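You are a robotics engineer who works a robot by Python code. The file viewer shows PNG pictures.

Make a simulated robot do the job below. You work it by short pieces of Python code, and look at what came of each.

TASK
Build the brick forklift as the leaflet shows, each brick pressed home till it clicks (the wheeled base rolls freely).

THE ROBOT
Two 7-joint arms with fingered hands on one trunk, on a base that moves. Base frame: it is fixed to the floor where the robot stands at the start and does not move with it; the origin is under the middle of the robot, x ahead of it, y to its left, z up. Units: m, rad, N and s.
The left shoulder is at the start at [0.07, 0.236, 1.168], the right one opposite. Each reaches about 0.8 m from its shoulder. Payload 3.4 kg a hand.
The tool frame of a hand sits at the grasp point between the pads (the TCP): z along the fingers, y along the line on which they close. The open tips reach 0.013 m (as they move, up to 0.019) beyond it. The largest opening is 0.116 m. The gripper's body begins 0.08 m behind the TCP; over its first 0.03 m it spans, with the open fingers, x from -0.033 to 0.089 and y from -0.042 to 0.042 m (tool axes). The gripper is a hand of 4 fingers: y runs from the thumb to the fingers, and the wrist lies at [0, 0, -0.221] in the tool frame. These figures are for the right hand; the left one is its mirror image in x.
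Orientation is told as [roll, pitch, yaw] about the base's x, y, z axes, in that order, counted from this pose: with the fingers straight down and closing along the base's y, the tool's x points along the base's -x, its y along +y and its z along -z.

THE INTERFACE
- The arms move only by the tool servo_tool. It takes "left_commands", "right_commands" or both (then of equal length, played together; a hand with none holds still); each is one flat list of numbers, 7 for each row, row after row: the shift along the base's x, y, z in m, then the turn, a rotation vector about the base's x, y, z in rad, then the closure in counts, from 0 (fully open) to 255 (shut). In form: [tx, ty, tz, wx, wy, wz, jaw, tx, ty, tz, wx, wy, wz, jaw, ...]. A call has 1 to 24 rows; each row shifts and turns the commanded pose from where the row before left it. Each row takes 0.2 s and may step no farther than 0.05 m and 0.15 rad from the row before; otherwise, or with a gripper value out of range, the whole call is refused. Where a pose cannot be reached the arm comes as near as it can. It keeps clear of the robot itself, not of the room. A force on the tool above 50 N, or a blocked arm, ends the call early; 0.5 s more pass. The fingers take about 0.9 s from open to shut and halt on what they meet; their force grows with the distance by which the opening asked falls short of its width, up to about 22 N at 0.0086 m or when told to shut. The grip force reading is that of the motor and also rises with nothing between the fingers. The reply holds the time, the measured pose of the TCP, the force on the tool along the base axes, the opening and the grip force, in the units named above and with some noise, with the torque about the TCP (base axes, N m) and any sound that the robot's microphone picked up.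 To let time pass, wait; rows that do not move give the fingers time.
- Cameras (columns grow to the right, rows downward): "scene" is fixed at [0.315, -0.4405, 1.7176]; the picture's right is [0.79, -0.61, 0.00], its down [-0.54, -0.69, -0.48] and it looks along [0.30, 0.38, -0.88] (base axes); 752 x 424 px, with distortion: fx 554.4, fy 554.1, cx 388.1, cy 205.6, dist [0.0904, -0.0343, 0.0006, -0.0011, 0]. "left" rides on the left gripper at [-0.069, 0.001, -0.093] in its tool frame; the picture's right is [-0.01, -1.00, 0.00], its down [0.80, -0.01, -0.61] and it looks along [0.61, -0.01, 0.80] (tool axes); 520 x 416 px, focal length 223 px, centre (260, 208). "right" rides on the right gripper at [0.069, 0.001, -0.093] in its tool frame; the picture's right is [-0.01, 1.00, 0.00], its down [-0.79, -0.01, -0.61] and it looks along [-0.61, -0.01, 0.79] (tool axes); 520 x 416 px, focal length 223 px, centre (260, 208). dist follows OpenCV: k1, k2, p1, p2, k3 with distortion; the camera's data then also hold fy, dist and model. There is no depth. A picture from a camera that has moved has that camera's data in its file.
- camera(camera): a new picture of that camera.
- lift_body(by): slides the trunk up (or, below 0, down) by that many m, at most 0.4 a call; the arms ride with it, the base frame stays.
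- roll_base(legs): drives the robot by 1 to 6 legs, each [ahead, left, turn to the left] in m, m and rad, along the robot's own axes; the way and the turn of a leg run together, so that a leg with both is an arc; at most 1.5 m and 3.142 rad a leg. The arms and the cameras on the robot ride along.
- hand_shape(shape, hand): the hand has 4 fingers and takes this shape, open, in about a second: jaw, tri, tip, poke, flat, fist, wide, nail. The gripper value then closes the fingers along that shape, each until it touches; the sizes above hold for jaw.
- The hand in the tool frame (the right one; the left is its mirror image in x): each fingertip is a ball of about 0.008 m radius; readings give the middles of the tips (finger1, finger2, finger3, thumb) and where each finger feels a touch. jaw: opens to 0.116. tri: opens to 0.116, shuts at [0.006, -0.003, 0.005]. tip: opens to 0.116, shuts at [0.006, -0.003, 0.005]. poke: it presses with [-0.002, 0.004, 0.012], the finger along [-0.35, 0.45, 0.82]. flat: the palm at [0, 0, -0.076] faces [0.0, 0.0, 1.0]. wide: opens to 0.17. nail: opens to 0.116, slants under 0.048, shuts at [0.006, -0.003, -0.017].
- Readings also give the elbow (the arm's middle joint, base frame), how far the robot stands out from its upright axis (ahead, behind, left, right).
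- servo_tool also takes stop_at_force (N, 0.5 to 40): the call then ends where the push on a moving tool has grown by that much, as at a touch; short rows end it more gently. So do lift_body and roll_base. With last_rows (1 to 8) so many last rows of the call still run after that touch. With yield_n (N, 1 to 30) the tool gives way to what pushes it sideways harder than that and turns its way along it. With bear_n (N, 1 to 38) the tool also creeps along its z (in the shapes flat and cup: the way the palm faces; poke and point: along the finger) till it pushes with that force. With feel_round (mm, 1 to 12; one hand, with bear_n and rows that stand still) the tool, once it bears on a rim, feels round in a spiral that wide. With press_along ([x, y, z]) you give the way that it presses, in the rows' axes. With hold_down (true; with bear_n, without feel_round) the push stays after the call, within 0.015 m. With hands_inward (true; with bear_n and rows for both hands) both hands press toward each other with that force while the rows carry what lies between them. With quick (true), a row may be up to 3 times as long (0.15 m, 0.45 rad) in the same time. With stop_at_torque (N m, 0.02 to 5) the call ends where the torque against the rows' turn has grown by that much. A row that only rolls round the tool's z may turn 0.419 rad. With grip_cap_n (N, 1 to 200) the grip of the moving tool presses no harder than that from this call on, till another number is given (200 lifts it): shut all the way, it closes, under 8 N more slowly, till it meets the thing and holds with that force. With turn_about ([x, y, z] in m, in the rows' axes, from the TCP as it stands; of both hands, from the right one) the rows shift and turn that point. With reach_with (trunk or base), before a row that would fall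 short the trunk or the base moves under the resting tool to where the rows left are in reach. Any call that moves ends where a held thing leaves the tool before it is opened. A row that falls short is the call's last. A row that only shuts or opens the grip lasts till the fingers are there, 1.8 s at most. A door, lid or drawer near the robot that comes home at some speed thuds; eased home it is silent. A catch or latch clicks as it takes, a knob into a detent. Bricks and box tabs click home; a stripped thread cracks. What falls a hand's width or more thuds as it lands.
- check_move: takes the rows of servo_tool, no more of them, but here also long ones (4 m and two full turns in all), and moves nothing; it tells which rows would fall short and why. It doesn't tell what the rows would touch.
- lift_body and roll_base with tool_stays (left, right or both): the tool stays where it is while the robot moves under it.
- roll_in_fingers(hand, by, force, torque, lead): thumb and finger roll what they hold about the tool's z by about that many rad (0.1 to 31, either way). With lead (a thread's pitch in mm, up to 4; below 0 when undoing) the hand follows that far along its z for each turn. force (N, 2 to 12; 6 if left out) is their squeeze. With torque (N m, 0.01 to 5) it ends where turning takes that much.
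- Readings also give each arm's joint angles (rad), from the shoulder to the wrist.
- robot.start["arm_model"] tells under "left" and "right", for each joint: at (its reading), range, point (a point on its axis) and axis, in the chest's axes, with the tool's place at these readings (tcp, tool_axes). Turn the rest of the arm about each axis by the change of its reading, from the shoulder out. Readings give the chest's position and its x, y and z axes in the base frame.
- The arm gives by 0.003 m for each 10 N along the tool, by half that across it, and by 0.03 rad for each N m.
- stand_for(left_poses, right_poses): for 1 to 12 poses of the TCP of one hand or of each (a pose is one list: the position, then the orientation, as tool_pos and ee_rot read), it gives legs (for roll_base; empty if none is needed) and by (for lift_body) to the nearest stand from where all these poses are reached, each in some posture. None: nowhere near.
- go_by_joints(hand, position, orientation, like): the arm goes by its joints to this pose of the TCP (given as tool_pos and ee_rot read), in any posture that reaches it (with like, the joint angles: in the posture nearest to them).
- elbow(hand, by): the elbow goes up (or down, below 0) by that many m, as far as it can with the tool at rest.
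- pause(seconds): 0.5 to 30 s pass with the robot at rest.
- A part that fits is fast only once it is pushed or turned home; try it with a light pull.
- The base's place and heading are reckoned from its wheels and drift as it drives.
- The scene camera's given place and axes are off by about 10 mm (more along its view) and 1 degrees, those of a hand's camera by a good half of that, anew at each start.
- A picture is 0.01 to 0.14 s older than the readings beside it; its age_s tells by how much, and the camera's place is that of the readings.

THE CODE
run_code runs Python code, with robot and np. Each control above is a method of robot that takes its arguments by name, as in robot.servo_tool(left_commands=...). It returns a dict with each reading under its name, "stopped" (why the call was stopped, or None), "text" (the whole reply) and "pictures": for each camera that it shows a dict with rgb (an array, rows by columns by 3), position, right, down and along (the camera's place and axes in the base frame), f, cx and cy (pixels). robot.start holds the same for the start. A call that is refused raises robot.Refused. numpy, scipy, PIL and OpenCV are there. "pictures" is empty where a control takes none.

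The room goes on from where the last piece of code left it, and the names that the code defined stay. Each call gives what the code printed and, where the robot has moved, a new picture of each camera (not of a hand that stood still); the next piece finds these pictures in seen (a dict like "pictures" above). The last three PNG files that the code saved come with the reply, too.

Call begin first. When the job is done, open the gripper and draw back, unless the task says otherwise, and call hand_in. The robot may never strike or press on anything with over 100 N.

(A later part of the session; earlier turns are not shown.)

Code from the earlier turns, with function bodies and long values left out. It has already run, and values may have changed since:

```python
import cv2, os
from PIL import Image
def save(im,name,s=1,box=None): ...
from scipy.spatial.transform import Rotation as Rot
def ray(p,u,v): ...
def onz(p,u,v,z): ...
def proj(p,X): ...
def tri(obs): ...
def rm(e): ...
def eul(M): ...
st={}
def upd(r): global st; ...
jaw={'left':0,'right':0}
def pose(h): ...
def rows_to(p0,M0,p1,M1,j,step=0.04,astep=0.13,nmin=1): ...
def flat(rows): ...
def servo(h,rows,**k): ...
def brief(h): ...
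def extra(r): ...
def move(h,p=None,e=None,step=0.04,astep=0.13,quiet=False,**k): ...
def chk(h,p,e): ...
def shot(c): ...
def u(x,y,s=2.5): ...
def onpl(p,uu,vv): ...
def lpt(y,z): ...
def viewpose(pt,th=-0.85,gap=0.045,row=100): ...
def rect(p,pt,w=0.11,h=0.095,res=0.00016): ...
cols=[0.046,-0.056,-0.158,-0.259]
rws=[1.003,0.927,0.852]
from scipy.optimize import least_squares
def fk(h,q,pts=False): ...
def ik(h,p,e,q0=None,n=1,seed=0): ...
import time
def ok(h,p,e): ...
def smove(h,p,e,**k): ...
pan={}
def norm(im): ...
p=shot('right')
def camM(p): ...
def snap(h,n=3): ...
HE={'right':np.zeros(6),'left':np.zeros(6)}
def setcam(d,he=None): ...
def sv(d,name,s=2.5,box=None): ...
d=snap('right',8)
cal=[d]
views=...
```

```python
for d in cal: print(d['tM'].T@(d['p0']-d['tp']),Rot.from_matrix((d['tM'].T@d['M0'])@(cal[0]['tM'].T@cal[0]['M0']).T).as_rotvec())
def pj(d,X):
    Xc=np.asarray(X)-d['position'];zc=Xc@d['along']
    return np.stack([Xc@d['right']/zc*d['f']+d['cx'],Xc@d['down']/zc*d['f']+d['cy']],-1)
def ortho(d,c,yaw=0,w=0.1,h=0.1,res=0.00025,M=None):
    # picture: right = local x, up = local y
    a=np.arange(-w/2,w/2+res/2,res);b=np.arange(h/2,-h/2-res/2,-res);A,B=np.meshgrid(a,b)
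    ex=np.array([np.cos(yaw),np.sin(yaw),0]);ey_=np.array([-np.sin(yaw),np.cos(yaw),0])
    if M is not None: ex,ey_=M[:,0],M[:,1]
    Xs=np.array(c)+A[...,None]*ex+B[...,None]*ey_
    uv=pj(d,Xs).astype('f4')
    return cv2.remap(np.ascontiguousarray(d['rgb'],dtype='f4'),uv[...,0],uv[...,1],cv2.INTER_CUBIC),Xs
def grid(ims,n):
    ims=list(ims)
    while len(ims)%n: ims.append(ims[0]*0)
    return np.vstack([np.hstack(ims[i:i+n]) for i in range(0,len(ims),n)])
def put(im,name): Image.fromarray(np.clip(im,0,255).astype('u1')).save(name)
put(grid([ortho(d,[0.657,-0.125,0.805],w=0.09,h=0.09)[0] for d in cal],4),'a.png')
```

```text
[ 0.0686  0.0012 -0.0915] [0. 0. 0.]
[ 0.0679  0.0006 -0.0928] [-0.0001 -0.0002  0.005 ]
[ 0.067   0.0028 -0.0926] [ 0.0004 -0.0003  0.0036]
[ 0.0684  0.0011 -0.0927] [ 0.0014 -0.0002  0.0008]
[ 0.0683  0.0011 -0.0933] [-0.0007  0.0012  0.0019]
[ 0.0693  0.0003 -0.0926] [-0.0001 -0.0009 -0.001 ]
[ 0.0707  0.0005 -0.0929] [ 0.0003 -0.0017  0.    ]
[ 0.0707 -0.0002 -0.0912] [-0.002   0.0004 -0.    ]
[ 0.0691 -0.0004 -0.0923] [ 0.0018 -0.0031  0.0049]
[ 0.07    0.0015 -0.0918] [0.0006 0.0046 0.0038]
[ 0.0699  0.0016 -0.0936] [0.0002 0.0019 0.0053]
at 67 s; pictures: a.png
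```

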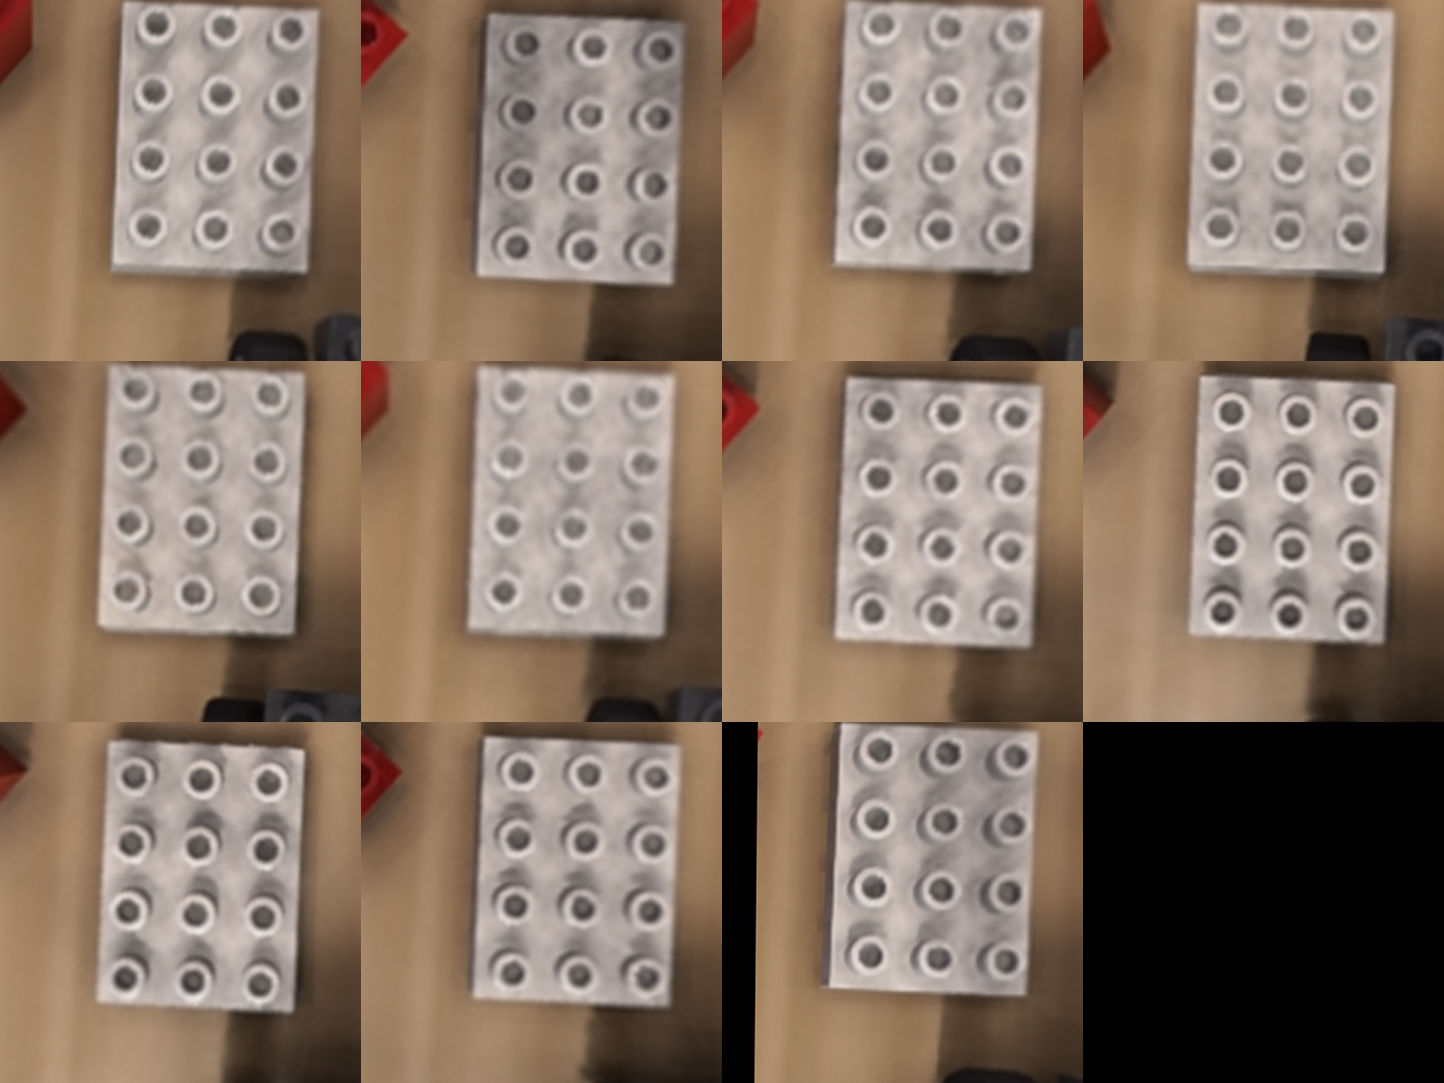

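```python
from scipy import ndimage as ndi
def ringk(res,ri=0.0029,ro=0.0046):
    n=int(ro/res)+3;a=np.arange(-n,n+1)*res;rr=np.hypot(*np.meshgrid(a,a))
    sm=lambda x:np.clip(x/res+0.5,0,1)
    inner=sm(ri-rr)*sm(rr-0.0012);ring=sm(ro-rr)*sm(rr-ri)
    return (ring/ring.sum()-inner/inner.sum()).astype('f4')
def subpk(s,i,j):
    f=lambda a,b,c:0.5*(a-c)/(a-2*b+c) if (a-2*b+c)<0 else 0
    return i+f(s[i-1,j],s[i,j],s[i+1,j]),j+f(s[i,j-1],s[i,j],s[i,j+1])
def findholes(d,Xs,rad=0.004,res=0.00025,M=None,log=True):
    out=[];K=ringk(res)
    for X_ in Xs:
        im,W=ortho(d,X_,w=2*rad+0.012,h=2*rad+0.012,res=res,M=M)
        g=np.log(np.clip(im.mean(2),1,None)+10).astype('f4');s=cv2.filter2D(g,-1,K);n=s.shape[0];m=int(rad/res);c=n//2
        sub=s[c-m:c+m+1,c-m:c+m+1];i,j=np.unravel_index(sub.argmax(),sub.shape);i+=c-m;j+=c-m
        fi,fj=subpk(s,i,j)
        Xw=W[0,0]+(W[1,0]-W[0,0])*fi+(W[0,1]-W[0,0])*fj
        out.append(np.r_[pj(d,Xw),s[i,j]])
    return np.array(out)
def studs(c,yaw,nx,ny,pitch=0.016):
    a=(np.arange(nx)-(nx-1)/2)*pitch;b=(np.arange(ny)-(ny-1)/2)*pitch
    return np.array([np.array(c)+Rot.from_euler('z',yaw).apply([x,y,0]) for x in a for y in b])
Xw=studs([0.6665,-0.1135,0.805],-0.04,3,4,0.0168)
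obs=[findholes(d,Xw,0.006) for d in cal]
T0=np.mean([d['tM'].T@(d['p0']-d['tp']) for d in cal],0);Q0=Rot.from_matrix(np.array([d['tM'].T@d['M0'] for d in cal])).mean().as_matrix()
def resid(x,mode,pitch=None):
    out=[];Xs=studs(x[6:9],x[9],3,4,x[10] if pitch is None else pitch)
    for d,o in zip(cal,obs):
        dd=dict(d)
        if mode=='tcp': dd['p0']=d['tp']+d['tM']@T0;dd['M0']=d['tM']@Q0
        setcam(dd,x[:6]);out.append(pj(dd,Xs)-o[:,:2])
    return np.array(out)
for mode in('cam','tcp'):
  for pitch in(None,0.016):
    s=least_squares(lambda x:resid(x,mode,pitch).ravel(),np.r_[np.zeros(6),0.6665,-0.1135,0.81,-0.04,0.016],x_scale=0.001,loss='soft_l1',f_scale=0.5)
    rr=resid(s.x,mode,pitch);print(mode,s.x,'rms',rr.std(),'within',(rr-rr.mean(1,keepdims=True)).std());print(rr.mean(1).T.round(2))
```

```text
cam [-0.0021 -0.0025  0.004   0.003   0.0139 -0.0071  0.6633 -0.1166  0.8099 -0.0301  0.0159] rms 0.8573674508323293 within 0.14045913102434113
[[ 0.38  1.26  0.13  0.22 -0.27 -0.23  0.11 -0.1   0.35 -2.01 -0.69]
 [ 0.17 -0.93 -1.1   0.47 -0.22  0.65 -0.96  2.21 -0.65  0.27  0.32]]
cam [-0.002  -0.003   0.0038  0.0006  0.0129 -0.0068  0.6633 -0.1166  0.8095 -0.0308  0.016 ] rms 0.8641340576556841 within 0.14119330349894538
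[[ 0.24  1.31  0.15  0.24 -0.27 -0.18  0.16 -0.09  0.34 -2.06 -0.74]
 [ 0.2  -0.92 -1.08  0.49 -0.21  0.56 -1.02  2.2  -0.65  0.25  0.32]]
tcp [-0.0005  0.0004  0.003   0.0104  0.0024 -0.008   0.6639 -0.1177  0.8121 -0.0357  0.0159] rms 0.6697544080206177 within 0.14749809639596664
[[ 0.09 -0.14  1.46  0.1   0.77 -0.54  0.13 -0.01 -0.12 -0.09 -0.88]
 [ 0.18  1.02  0.76 -0.08 -0.87  0.28 -1.27  0.1   0.09 -1.2  -0.  ]]
tcp [ 0.     -0.0003  0.0026  0.0072 -0.0009 -0.0078  0.664  -0.1176  0.8115 -0.0375  0.016 ] rms 0.6892754560303002 within 0.16112399863545526
[[-0.1  -0.05  1.49  0.13  0.8  -0.37  0.27 -0.   -0.13 -0.15 -1.04]
 [ 0.21  1.02  0.76 -0.06 -0.84  0.17 -1.32  0.09  0.09 -1.21  0.05]]
at 67 s; pictures: none, as the robot has not moved
```

```python
rec=[]
for i in range(8):
    r=upd(robot.pause(seconds=0.5));a=np.r_[st['right_tool_pos'],st['right_ee_rot']]
    d=snap('right',1);o=findholes(d,Xw,0.006)
    print(a,d['tp'],d['p0'],Rot.from_matrix(d['M0']@cal[-1]['M0'].T).as_rotvec(),o[:,:2].mean(0))
print(np.abs(d['rgb']-snap('right',1)['rgb']).mean())
for i in range(6):
    servo('right',[[0,0.001,0,0,0,0,0]]);a=np.r_[st['right_tool_pos'],st['right_ee_rot']]
    d=snap('right',1);o=findholes(d,Xw,0.006)
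    print(a,d['p0'],Rot.from_matrix(d['M0']@cal[-1]['M0'].T).as_rotvec(),o[:,:2].mean(0),st['t'])
for i in range(6):
    servo('right',[[0,-0.001,0,0,0,0,0]]);a=np.r_[st['right_tool_pos'],st['right_ee_rot']]
    d=snap('right',1);o=findholes(d,Xw,0.006)
    print(a,d['p0'],Rot.from_matrix(d['M0']@cal[-1]['M0'].T).as_rotvec(),o[:,:2].mean(0),st['t'])
```

```text
[ 0.6805 -0.1482  0.8897  0.002  -0.348   0.    ] [ 0.6805 -0.1482  0.8897] [ 0.5829 -0.1471  0.9537] [ 0.0002  0.0002 -0.0003] [309.2801  89.395 ]
[ 0.6805 -0.1482  0.8896  0.002  -0.348   0.    ] [ 0.6805 -0.1482  0.8896] [ 0.5829 -0.1471  0.9537] [ 0.0002  0.0002 -0.0004] [309.294   89.4224]
[ 0.6805 -0.1482  0.8897  0.002  -0.348   0.    ] [ 0.6805 -0.1482  0.8897] [ 0.5829 -0.1471  0.9537] [ 0.0002  0.0002 -0.0004] [309.312   89.3973]
[ 0.6805 -0.1482  0.8896  0.002  -0.348   0.    ] [ 0.6805 -0.1482  0.8896] [ 0.5829 -0.1471  0.9537] [ 0.0002  0.0002 -0.0004] [309.2916  89.3992]
[ 0.6805 -0.1482  0.8896  0.002  -0.348   0.    ] [ 0.6805 -0.1482  0.8896] [ 0.5829 -0.1471  0.9537] [ 0.0002  0.0002 -0.0004] [309.2952  89.4025]
[ 0.6805 -0.1482  0.8897  0.002  -0.348   0.    ] [ 0.6805 -0.1482  0.8897] [ 0.5829 -0.1471  0.9537] [ 0.0002  0.0002 -0.0004] [309.2991  89.3836]
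[ 0.6805 -0.1482  0.8897  0.002  -0.348   0.    ] [ 0.6805 -0.1482  0.8897] [ 0.5829 -0.1471  0.9537] [ 0.0002  0.0002 -0.0004] [309.2995  89.3891]
[ 0.6805 -0.1482  0.8897  0.002  -0.348   0.    ] [ 0.6805 -0.1482  0.8897] [ 0.5829 -0.1471  0.9537] [ 0.0002  0.0002 -0.0004] [309.3013  89.4096]
9.274914
[ 0.68   -0.1474  0.8889  0.002  -0.348   0.    ] [ 0.5838 -0.1473  0.9529] [-0.001  -0.002   0.0014] [307.2634  89.7727] 71.8
[ 0.6798 -0.1469  0.8886  0.002  -0.348   0.    ] [ 0.5836 -0.1468  0.9526] [-0.001  -0.0024  0.0013] [306.4305  90.2374] 72.3
[ 0.681  -0.1466  0.8887  0.002  -0.348   0.    ] [ 0.585  -0.1451  0.9523] [ 0.0019  0.0007 -0.0021] [304.5245  90.5393] 72.8
[ 0.6809 -0.1464  0.8887  0.     -0.348   0.    ] [ 0.5849 -0.1449  0.9524] [ 0.0018  0.0009 -0.0023] [304.2977  90.5842] 73.0
[ 0.6805 -0.1452  0.8896  0.002  -0.348   0.    ] [ 0.5818 -0.1437  0.9518] [-0.0009 -0.001  -0.0021] [301.4904  91.6065] 73.8
[ 0.6794 -0.1429  0.8894  0.     -0.348   0.    ] [ 0.5834 -0.1419  0.9541] [-0.0013 -0.0007  0.0001] [299.6575  91.2452] 74.3
[ 0.6798 -0.1439  0.889   0.002  -0.348   0.    ] [ 0.5829 -0.143   0.9521] [ 0.0002 -0.0004  0.0002] [301.3554  90.9096] 74.8
[ 0.6807 -0.1458  0.8888  0.002  -0.348   0.    ] [ 0.5837 -0.1439  0.9528] [ 0.0022 -0.0039 -0.0004] [302.8743  91.0418] 75.4
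[ 0.6803 -0.1455  0.8889  0.002  -0.348   0.    ] [ 0.5835 -0.1441  0.9524] [-0.0009  0.0001 -0.0007] [304.0074  91.2623] 75.8
[ 0.6813 -0.1485  0.8896  0.002  -0.348   0.    ] [ 0.5847 -0.1472  0.9525] [ 0.0005 -0.0022  0.0008] [306.4121  90.6106] 76.3
[ 0.68   -0.1482  0.8895  0.002  -0.348   0.    ] [ 0.585  -0.1463  0.9536] [-0.0006 -0.0009 -0.0004] [307.6702  90.6609] 76.8
[ 0.6794 -0.1488  0.8906  0.002  -0.348   0.    ] [ 0.5836 -0.1484  0.9536] [-0.0001 -0.0011  0.0001] [309.0132  91.0163] 77.2
at 77 s; pictures: scene
```

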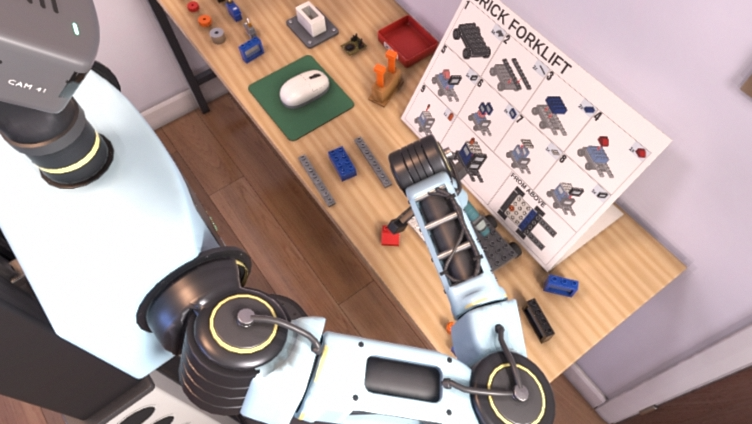

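```python
def snap(h,n=2):
    ims=[]
    for i in range(n):
        p=shot(h);ims.append(p['rgb'].astype('f4'))
    d=dict(p);d['rgb']=np.mean(ims,0);d['h']=h;d['tp'],d['tM']=pose(h);d['pc']=np.array(p['position']);d['Mc']=camM(p)
    return fixcam(d)
TN={'right':np.array([0.069,0.001,-0.0926]),'left':np.array([-0.069,0.001,-0.0926])}
QN={'right':Q0,'left':rm(robot.start['left_ee_rot']).T@camM(robot.start['pictures']['left'])}
QN['left']=Rot.from_matrix(QN['left']).as_matrix()
def fixcam(d):
    h=d['h'];d['p0']=0.5*(d['pc']+d['tp']+d['tM']@TN[h]);d['M0']=d['tM']@QN[h];return setcam(d)
for d in cal: d['pc']=d['p0'];d['Mc']=d['M0'];fixcam(d)
views=[([0.665,-0.15,0.875],[0,0,0.3]),([0.68,-0.16,0.875],[0,0,-0.4]),([0.68,-0.17,0.88],[-0.3,0,-0.9]),([0.67,-0.16,0.875],[0,0,-1.57]),([0.66,-0.15,0.88],[0,0.3,-2.0]),([0.66,-0.15,0.875],[0,0,-1.1]),([0.66,-0.14,0.88],[0.25,0,0]),([0.67,-0.14,0.875],[0,0,0.6]),([0.67,-0.15,0.88],[-0.3,0,1.3]),([0.67,-0.15,0.875],[0,0,1.57]),([0.67,-0.15,0.885],[0,0,2.0]),([0.67,-0.15,0.885],[0.3,0,1.57]),([0.67,-0.16,0.90],[0,0,0.2])]
for p_,e_ in views:
    if ok('right',p_,e_):
        move('right',p_,e_,quiet=True);robot.pause(seconds=0.5);cal.append(snap('right'))
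Xw=studs([0.664,-0.1176,0.8115],-0.036,3,4)
HE['right']=np.array([0,0,0.003,0.008,0.002,-0.008])
for d in cal: setcam(d)
obs=[findholes(d,Xw,0.004) for d in cal]
print([o[:,2].min().round(2) for o in obs])
put(grid([ortho(d,[0.72,-0.21,0.838],w=0.1,h=0.13,res=0.0004)[0]*1.5 for d in cal],6),'a.png')
```

```text
right p=[ 0.6644 -0.1507  0.8735] e=[0.001 0.    0.301] F=[-0.3, 0.9, 0.0] M=[0.0, -0.01, -0.04] w=0.1159 g=0.1 ["right joints allow a turn about the tool's z of: [4.014, -2.094]"]
right p=[ 0.6814 -0.1604  0.8756] e=[-0.008  0.    -0.4  ] F=[0.4, 0.1, 0.4] M=[0.02, -0.01, -0.03] w=0.1159 g=0.0 ["right joints allow a turn about the tool's z of: [3.316, -2.793]"]
right p=[ 0.6797 -0.1692  0.8802] e=[-0.296  0.001 -0.901] F=[-0.4, -0.2, 0.0] M=[0.03, 0.03, -0.02] w=0.1159 g=0.1 ["right joints allow a turn about the tool's z of: [2.618, -3.316]"]
right p=[ 0.6703 -0.16    0.8744] e=[ 0.    -0.004 -1.572] F=[0.9, 0.1, -0.6] M=[0.04, 0.02, -0.02] w=0.1159 g=0.0 ["right joints allow a turn about the tool's z of: [1.92, -4.014]"]
right p=[ 0.6597 -0.1512  0.8796] e=[ 0.002  0.304 -2.   ] F=[-0.6, 0.1, 0.7] M=[-0.01, -0.02, 0.03] w=0.1159 g=0.1 ["right joints allow a turn about the tool's z of: [1.571, -4.363]"]
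right p=[ 0.6602 -0.1492  0.8752] e=[-0.001  0.002 -1.092] F=[0.5, 0.0, -0.5] M=[0.02, 0.0, 0.02] w=0.1159 g=0.2 ["right joints allow a turn about the tool's z of: [2.443, -3.665]"]
right p=[ 0.6594 -0.1391  0.8786] e=[ 0.253  0.001 -0.005] F=[-0.1, 0.0, 0.5] M=[-0.01, 0.04, 0.02] w=0.1159 g=0.0 ["right joints allow a turn about the tool's z of: [3.491, -2.443]"]
right p=[ 0.6712 -0.1403  0.8765] e=[-0.005  0.003  0.598] F=[-0.3, 0.9, 0.4] M=[-0.01, 0.0, 0.02] w=0.1159 g=0.0 ["right joints allow a turn about the tool's z of: [4.189, -1.92]"]
right p=[ 0.6691 -0.1502  0.8803] e=[-0.3   -0.006  1.303] F=[-0.3, -0.3, 0.2] M=[-0.01, -0.03, -0.02] w=0.1159 g=0.0 ["right joints allow a turn about the tool's z of: [5.061, -1.571]"]
right p=[ 0.672 -0.149  0.875] e=[0.002 0.    1.573] F=[0.1, -0.9, -0.4] M=[0.0, -0.04, 0.02] w=0.1159 g=0.0 ["right joints allow a turn about the tool's z of: [5.061, -0.873]"]
right p=[ 0.6677 -0.1503  0.8857] e=[0.005 0.    2.   ] F=[-0.7, 0.2, 0.0] M=[0.0, -0.05, -0.02] w=0.1159 g=0.0 ["right joints allow a turn about the tool's z of: [5.585, -0.524]"]
right p=[ 0.6709 -0.1504  0.8839] e=[0.295 0.005 1.57 ] F=[0.7, -0.9, 0.4] M=[0.01, 0.0, 0.02] w=0.1159 g=0.1 ["right joints allow a turn about the tool's z of: [5.236, -0.698]"]
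right p=[ 0.6702 -0.1596  0.9001] e=[-0.003 -0.001  0.198] F=[1.2, 0.6, 0.0] M=[0.0, -0.01, -0.03] w=0.1159 g=0.0 ["right joints allow a turn about the tool's z of: [3.665, -2.269]"]
[np.float64(0.38), np.float64(0.36), np.float64(0.27), np.float64(0.27), np.float64(0.31), np.float64(0.23), np.float64(0.36), np.float64(0.53), np.float64(0.53), np.float64(0.45), np.float64(0.44), np.float64(0.36), np.float64(0.43), np.float64(0.58), np.float64(0.54), np.float64(0.46), np.float64(0.49), np.float64(0.35), np.float64(0.3), np.float64(0.25), np.float64(0.27), np.float64(0.26), np.float64(0.26), np.float64(0.34)]
at 106 s; pictures: scene, right, a.png
```

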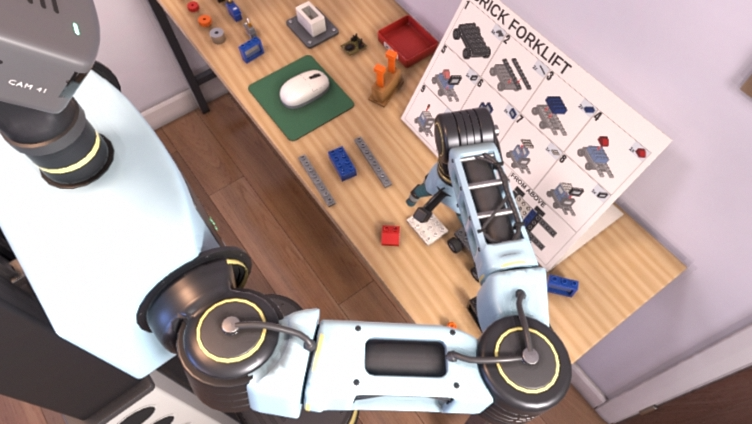

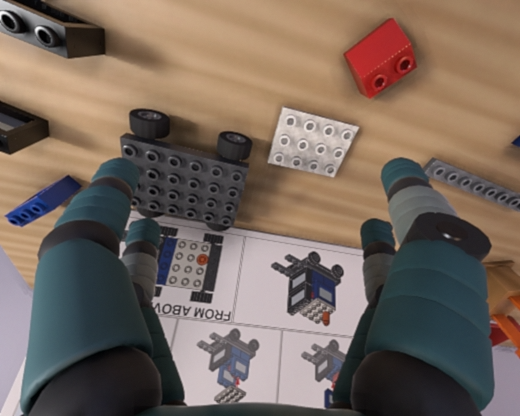

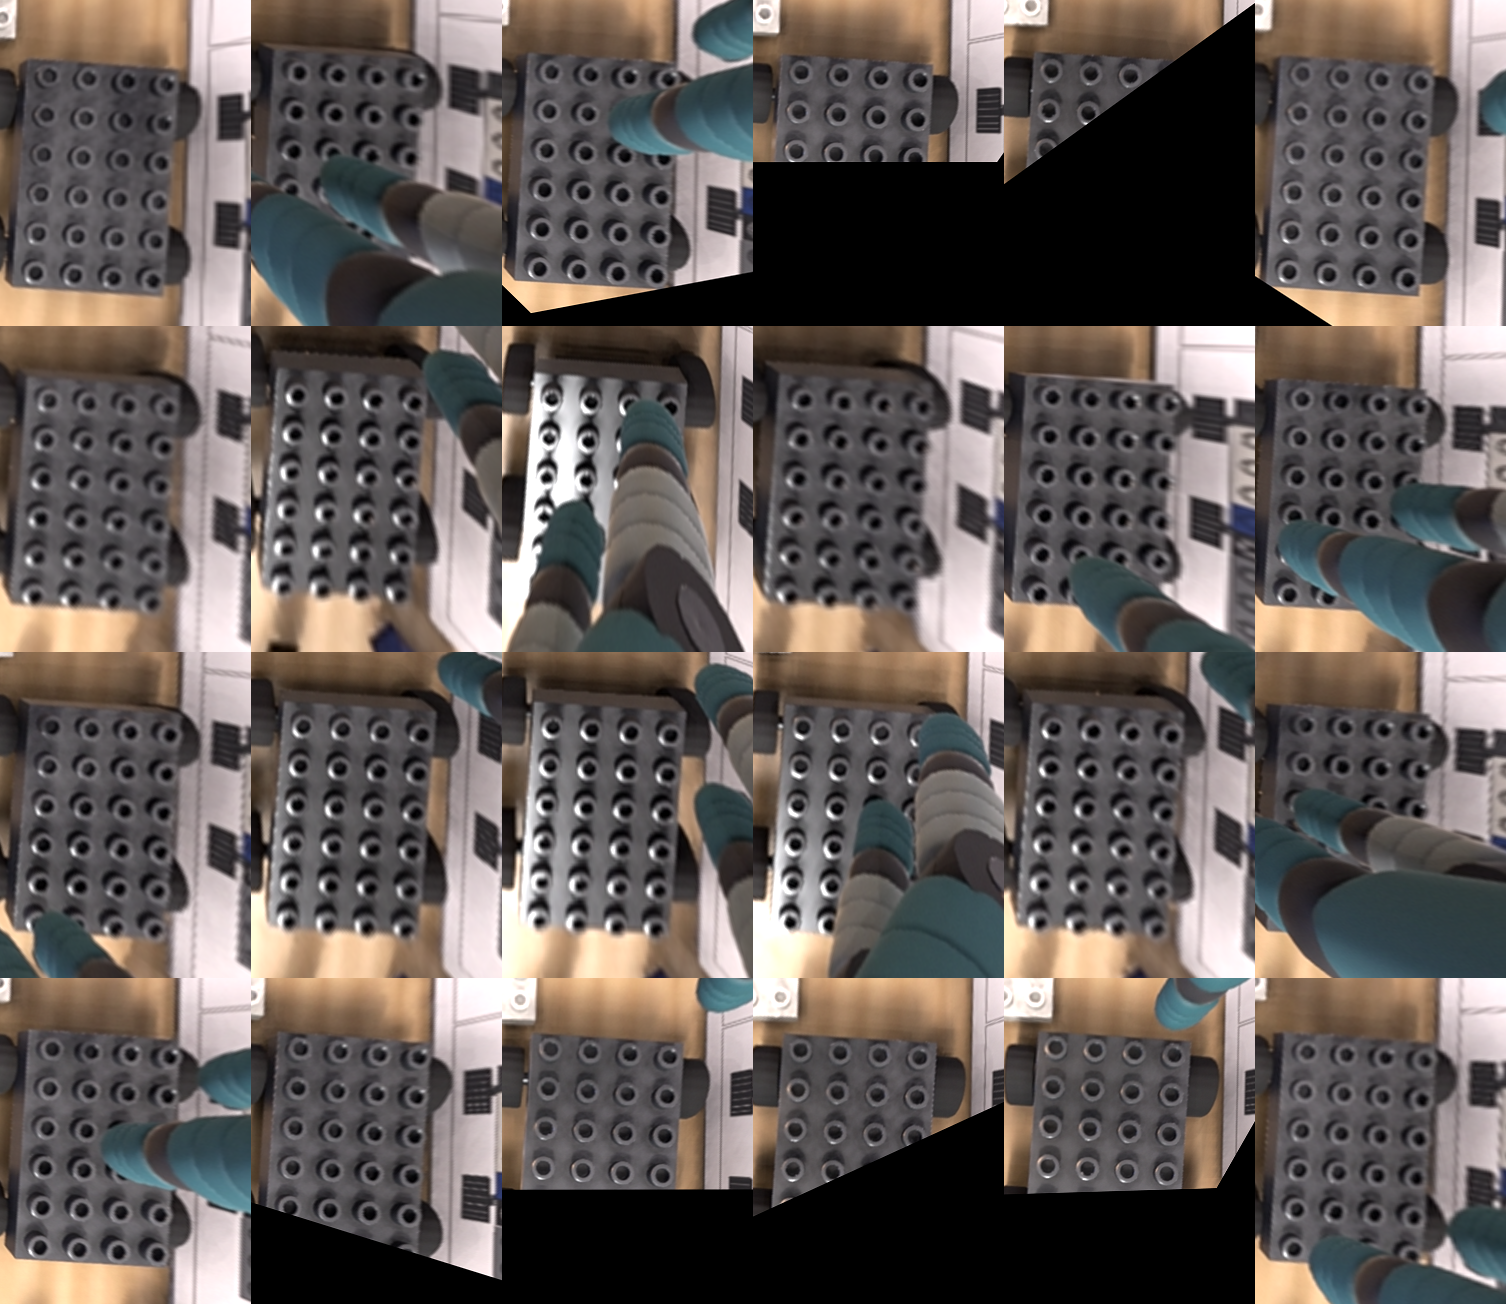

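```python
mask=np.zeros((416,520),'u1')
cv2.fillPoly(mask,[np.array([[95,152],[140,152],[145,212],[165,215],[190,415],[10,415],[30,235],[60,205]]),np.array([[378,152],[425,152],[450,205],[498,235],[500,415],[325,415],[355,215],[380,212]])],1)
mask=cv2.dilate(mask,np.ones((11,11),'u1'))
def vis(uv,m=mask):
    u_=np.round(uv).astype(int);ins=(u_[:,0]>10)&(u_[:,0]<510)&(u_[:,1]>10)&(u_[:,1]<400)
    return ins&(m[np.clip(u_[:,1],0,415),np.clip(u_[:,0],0,519)]==0)
Xb=studs([0.712,-0.2155,0.836],-0.06,4,6)
obsb=[findholes(d,Xb,0.004) for d in cal]
vb=[vis(pj(d,Xb))&(o[:,2]>0.2) for d,o in zip(cal,obsb)]
def resid(x,full=False):
    out=[];A=studs(x[6:9],x[9],3,4,x[14]);B=studs(x[10:13],x[13],4,6,x[14]);nz=x[15:].reshape(-1,6)
    for d,o,ob,v,n_ in zip(cal,obs,obsb,vb,nz):
        dd=dict(d);dd['p0']=d['p0']+n_[:3];dd['M0']=Rot.from_rotvec(n_[3:]).as_matrix()@d['M0']
        setcam(dd,x[:6]);out.append((pj(dd,A)-o[:,:2]).ravel()/0.2);out.append((pj(dd,B)-ob[:,:2])[v].ravel()/0.35)
    if full: return out
    return np.r_[np.concatenate(out),(nz[:,:3]/0.0004).ravel(),(nz[:,3:]/0.001).ravel()]
x0=np.r_[HE['right'],0.664,-0.1176,0.8115,-0.036,0.712,-0.2155,0.836,-0.06,0.016,np.zeros(6*len(cal))]
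t0=time.time();s=least_squares(resid,x0,x_scale=0.001,loss='soft_l1',max_nfev=15);print(time.time()-t0)
print(s.x[:15].round(5)*1000);nz=s.x[15:].reshape(-1,6);print(nz.std(0)*1000)
o=resid(s.x,True);print(np.concatenate(o[::2]).std()*0.2,np.concatenate(o[1::2]).std()*0.35)
print(np.sqrt(np.diag(np.linalg.inv(s.jac.T@s.jac)))[:15]*1000)
```

```text
5.5728981494903564
[  -0.11   -1.44    2.37    4.86    1.65   -9.92  663.96 -117.16  810.97  -35.5   711.29 -215.89  836.57  -61.82   15.97]
[0.5106 0.4982 0.4233 0.1922 0.1298 0.4483]
0.13032787802522078 0.3573615615343394
[0.2824 0.4991 0.83   0.7642 2.0958 2.6364 0.162  0.1984 0.9238 3.3083 0.3725 0.4117 0.8683 3.3355 0.0815]
at 106 s; pictures: none, as the robot has not moved
```

```python
HE['right']=s.x[:6].copy()
_extra=extra
def extra(r): return [l for l in _extra(r) if 'joints allow' not in l and not l.startswith('at ')]
def grip(h,c,n=1,**k):
    jaw[h]=c;return servo(h,[[0,0,0,0,0,0,c]]*n,**k)
def shape(h,s_):
    jaw[h]=0;return upd(robot.hand_shape(shape=s_,hand=h))
move('right',[0.62,-0.17,0.95],[0,0,0])
ims=[]
for sh in ['jaw','tri','tip','nail']:
    shape('right',sh)
    for c in (170,220,255):
        grip('right',c,2);print(sh,c,st['right_gripper_width'],st['right_finger_force'],st['right_fingertips'])
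        ims.append(shot('right')['rgb'])
    grip('right',0)
put(grid(ims,3),'a.png')
```

```text
right p=[ 0.6184 -0.1721  0.9493] e=[ 0.006 -0.006  0.004] F=[-0.3, 0.1, -0.4] M=[0.02, -0.03, 0.0] w=0.1159 g=0.1 []
jaw 170 0.0378 0.1 [[0.0187, 0.0266, 0.0055], [-0.0192, 0.0265, 0.0046], [-0.0192, -0.027, 0.0053], [0.0192, -0.0269, 0.0046]]
jaw 220 0.014 0.0 [[0.0185, 0.0127, 0.0039], [-0.0188, 0.0127, 0.0037], [-0.0194, -0.0126, 0.0042], [0.0187, -0.0141, 0.0039]]
jaw 255 0.0 22.0 [[0.0192, 0.0044, 0.0031], [-0.0189, 0.0053, 0.0036], [-0.0195, -0.0055, 0.0042], [0.0189, -0.0051, 0.003]]
tri 170 0.0391 0.0 [[0.0188, 0.027, 0.0044], [-0.0188, 0.0264, 0.0046], [-0.0194, -0.0277, 0.0036], [0.019, -0.0274, 0.0052]]
tri 220 0.0156 0.1 [[0.0199, 0.014, 0.0038], [-0.0191, 0.0151, 0.0041], [-0.019, -0.0144, 0.0048], [0.0186, -0.0158, 0.0038]]
tri 255 0.0003 21.7 [[0.0188, 0.0072, 0.0039], [-0.0192, 0.006, 0.0034], [-0.019, -0.0039, 0.0039], [0.0195, -0.0024, 0.0042]]
tip 170 0.0386 0.0 [[0.0197, 0.0273, 0.005], [-0.0191, 0.0279, 0.0043], [-0.0192, -0.0274, 0.0048], [0.019, -0.0266, 0.0049]]
tip 220 0.0151 0.1 [[0.0187, 0.0134, 0.0038], [-0.0188, 0.014, 0.0038], [-0.0185, -0.0138, 0.0042], [0.0189, -0.0146, 0.0046]]
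tip 255 0.0 22.3 [[0.0184, 0.0056, 0.0042], [-0.0189, 0.0049, 0.0037], [-0.019, -0.0052, 0.0048], [0.0195, -0.0044, 0.0037]]
nail 170 0.0384 0.0 [[0.0192, 0.0265, -0.0158], [-0.0192, 0.0259, -0.0152], [-0.0189, -0.0261, -0.0163], [0.0192, -0.0255, -0.0171]]
nail 220 0.0155 0.1 [[0.0191, 0.0167, -0.0185], [-0.0185, 0.0148, -0.0181], [-0.019, -0.0159, -0.0185], [0.0185, -0.0166, -0.0176]]
nail 255 0.0 21.7 [[0.0194, 0.0045, -0.0182], [-0.0185, 0.0049, -0.018], [-0.0191, -0.0045, -0.0174], [0.019, -0.004, -0.0172]]
at 135 s; pictures: scene, right, a.png
```

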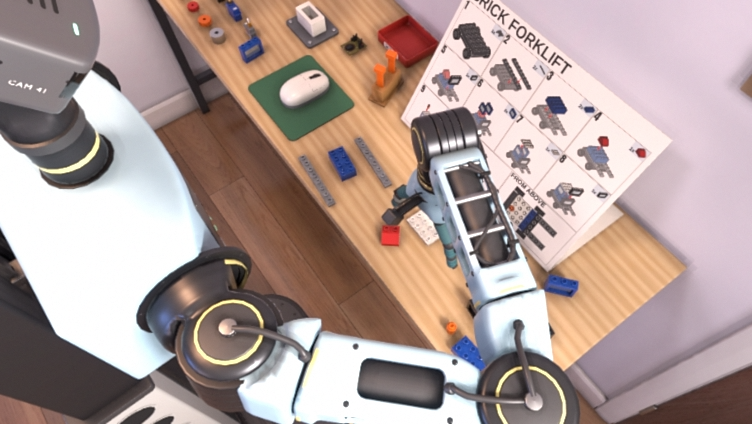

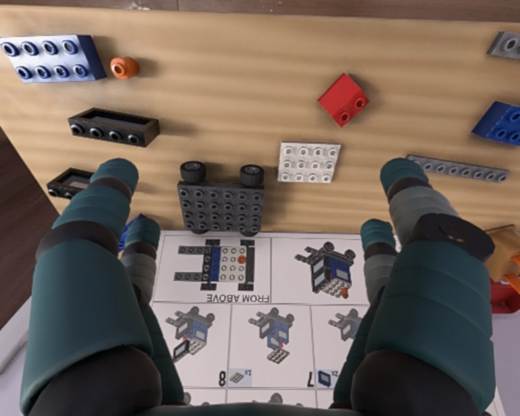

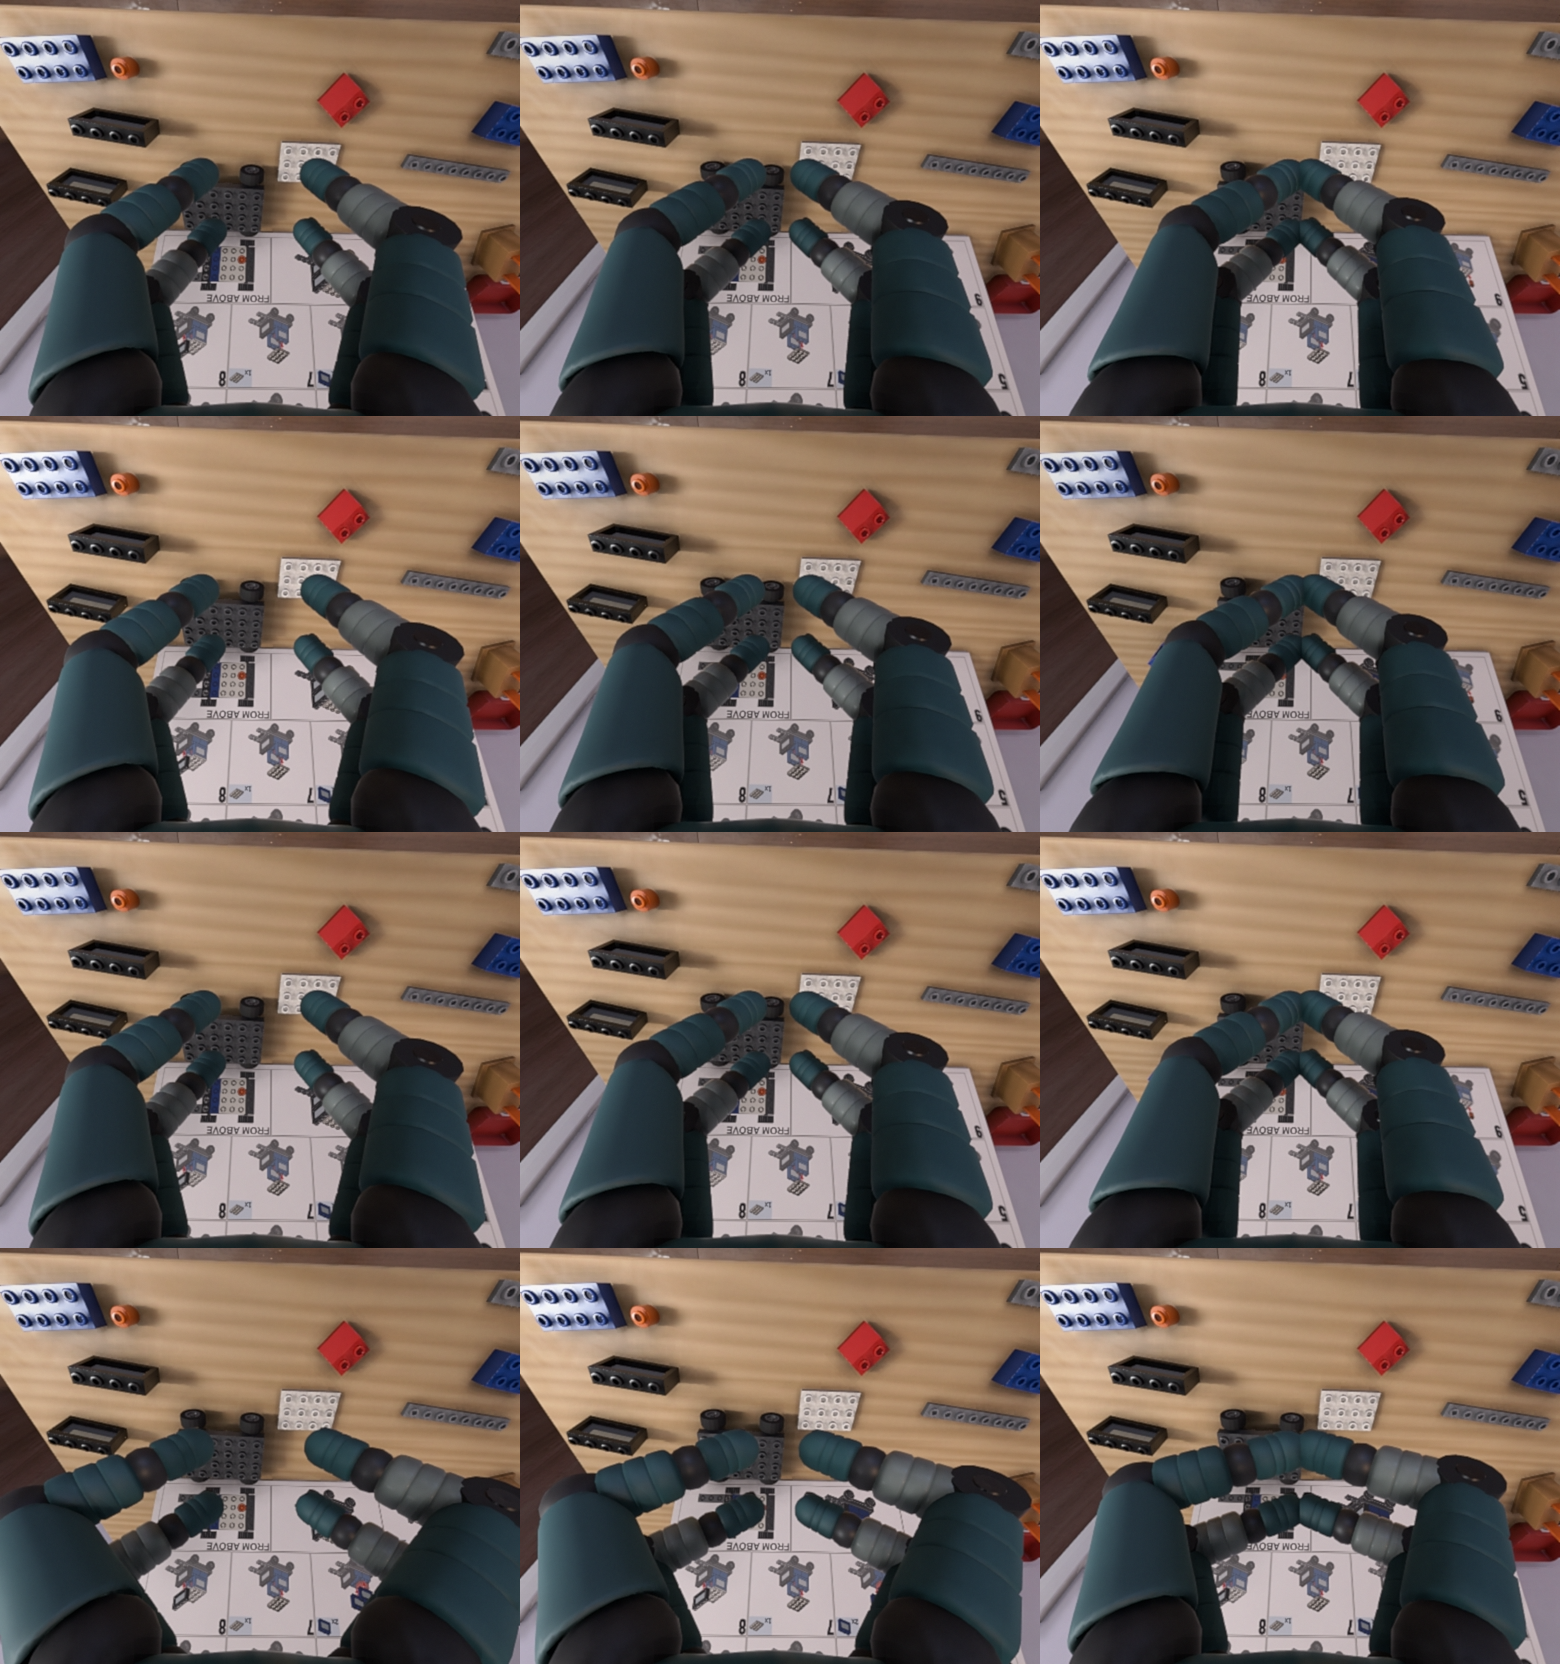

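```python
shape('right','jaw')
def toolray(h,u_,v_):
    he=HE[h];o=TN[h]+QN[h]@he[:3];M=QN[h]@Rot.from_rotvec(he[3:]).as_matrix()
    return o,M@np.array([(u_-260)/222.6,(v_-208)/222.6,1])
for uv in [(200,172),(175,192),(100,235),(318,174),(348,196),(425,228),(100,380)]:
    o,dd=toolray('right',*uv);print(uv,o+dd*(0.019-o[0])/dd[0])
smove('right',[0.62,-0.02,0.92],[0,0,0.8])
smove('right',[0.61,0.08,0.89],[0,0,1.57]);robot.pause(seconds=0.5)
d=snap('right');print(st['right_joint angles'],st['right_elbow'])
put(ortho(d,[0.61,0.07,0.811],w=0.22,h=0.22,res=0.0002)[0]*1.3,'a.png')
```

```text
(200, 172) [ 0.019  -0.0278  0.0039]
(175, 192) [ 0.019  -0.0342 -0.0134]
(100, 235) [ 0.019  -0.0504 -0.0386]
(318, 174) [0.019  0.0274 0.0022]
(348, 196) [ 0.019   0.0357 -0.016 ]
(425, 228) [ 0.019   0.0553 -0.0348]
(100, 380) [ 0.019  -0.0284 -0.0764]
right p=[ 0.622  -0.0169  0.9194] e=[ 0.002 -0.001  0.796] F=[0.6, -0.6, 0.1] M=[-0.01, 0.0, 0.02] w=0.1154 g=0.2 []
right p=[0.6115 0.0786 0.8922] e=[0.    0.001 1.574] F=[0.0, -0.4, 0.7] M=[0.0, 0.03, -0.02] w=0.1154 g=0.0 []
[1.426, 0.059, -1.583, 1.585, 1.422, -1.553, -1.618] [0.5661, -0.2237, 1.1228]
at 140 s; pictures: scene, right, a.png
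```

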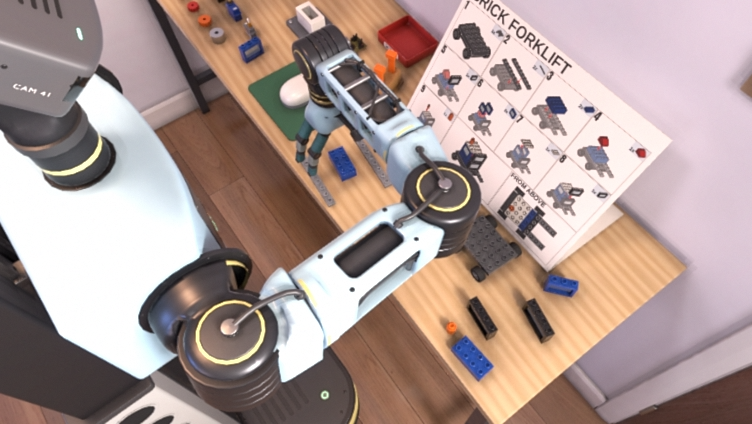

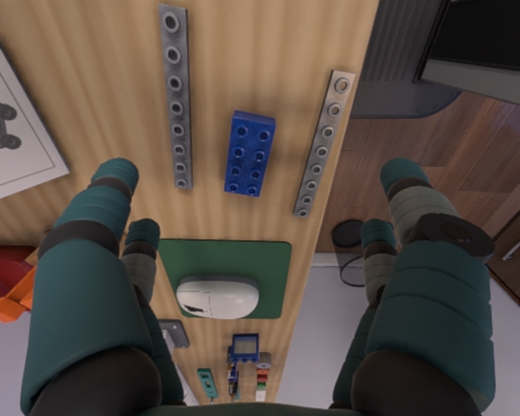

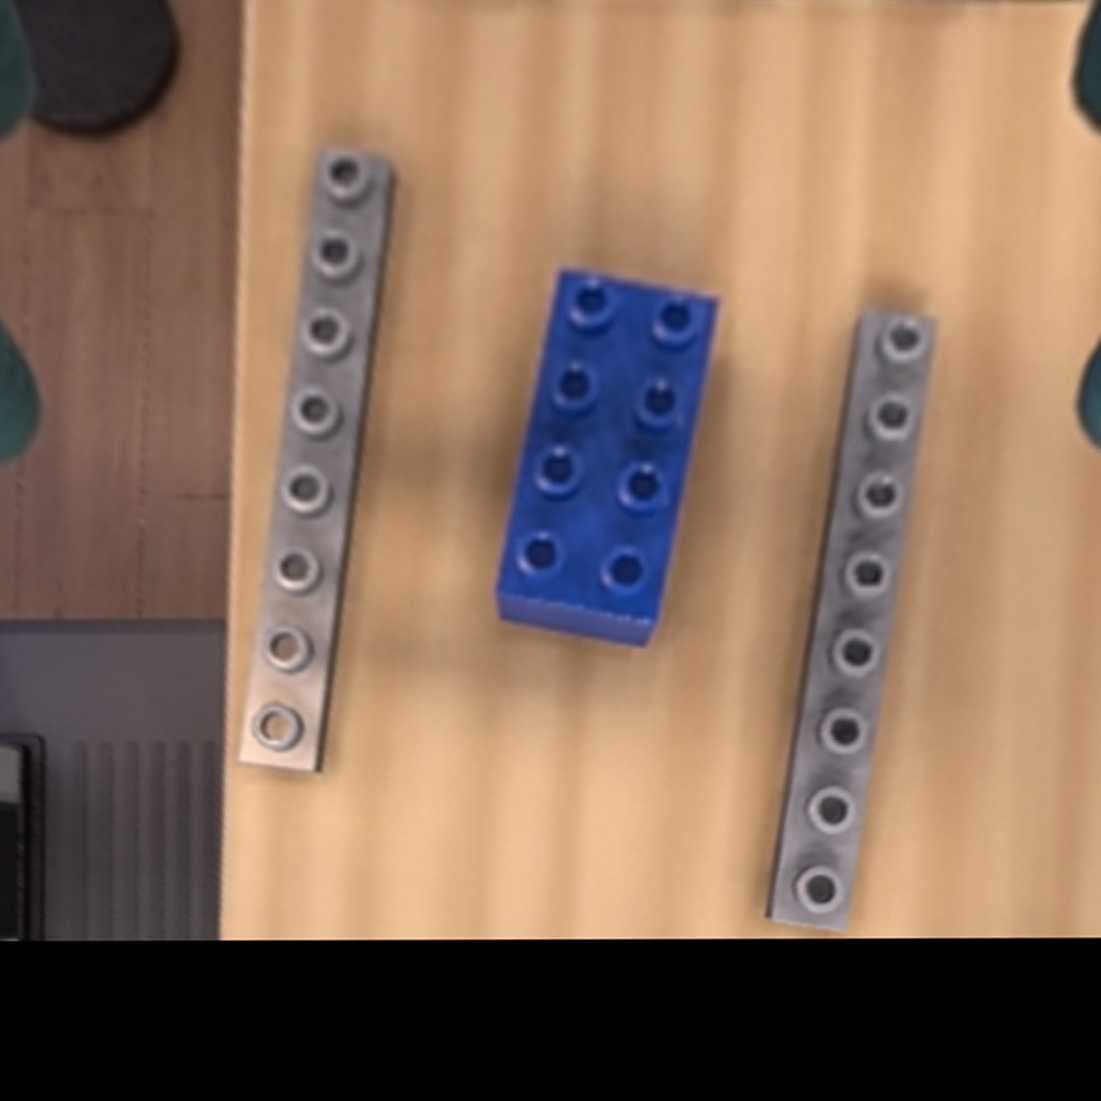

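```python
def fitgrid(ds,c,yaw,nx,ny,rad=0.004,use=None,fixz=False,verbose=True,thr=0.15,m=None,iters=2):
    if isinstance(ds,dict): ds=[ds]
    x=np.r_[c,yaw].astype(float)
    for it in range(iters):
        Xs=studs(x[:3],x[3],nx,ny);O=[]
        for d in ds:
            o=findholes(d,Xs,rad if it==0 else min(rad,0.002));v=(o[:,2]>thr)&vis(pj(d,Xs),mask*0 if m is None else m)
            if use is not None: v&=np.array(use,bool)
            O.append((o,v))
        def f(y):
            Xs=studs(y[:3],y[3],nx,ny)
            return np.r_[np.concatenate([(pj(d,Xs)-o[:,:2])[v].ravel() for d,(o,v) in zip(ds,O)]),(y[2]-c[2])*(1e4 if fixz else 1)]
        s=least_squares(f,x,x_scale=0.001,loss='soft_l1',f_scale=0.3);x=s.x
    if verbose: print('fit',x.round(5),'n',[int(v.sum()) for o,v in O],'rms px',s.fun[:-1].std().round(2))
    return x
pB=fitgrid(d,[0.6726,0.0574,0.811],-0.154,1,8)
pA=fitgrid(d,[0.5622,0.09,0.811],-0.124,1,8)
b1=fitgrid(d,[0.621,0.088,0.824],-0.19,2,4,rad=0.005)
def cnt(w): return int(round(255*(1-w/0.1158)))
def hv(yaw): return np.array([np.cos(yaw),np.sin(yaw),0])
def goto(h,p,e,tol=0.0012,atol=0.005,**k):
    r=move(h,p,e,quiet=True,**k)
    for i in range(2):
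        upd(robot.pause(seconds=0.5));p0,M0=pose(h)
        if np.abs(p0-np.array(p)).max()<tol and np.linalg.norm(Rot.from_matrix(M0@rm(e).T).as_rotvec())<atol: break
        r=move(h,p,e,quiet=True)
    print(brief(h));return r
yw=pB[3]+np.pi/2
g=pB[:3]-0.003*hv(yw)
jaw['right']=cnt(0.028)
goto('right',[g[0],g[1],0.845],[0,0,yw])
d=snap('right');pB=fitgrid(d,pB[:3],pB[3],1,8)
sv(d,'a.png')
```

```text
fit [ 0.6726  0.0575  0.8107 -0.15  ] n [8] rms px 0.07
fit [ 0.5615  0.0907  0.8104 -0.1305] n [8] rms px 0.12
fit [ 0.6208  0.087   0.8235 -0.1939] n [8] rms px 0.08
right p=[0.6732 0.0534 0.8459] e=[ 0.005 -0.006  1.425] F=[-0.2, -1.0, 0.6] M=[0.02, 0.0, -0.01] w=0.0274 g=0.1
fit [ 0.6728  0.0577  0.8104 -0.1551] n [8] rms px 0.05
at 144 s; pictures: scene, right, a.png
```

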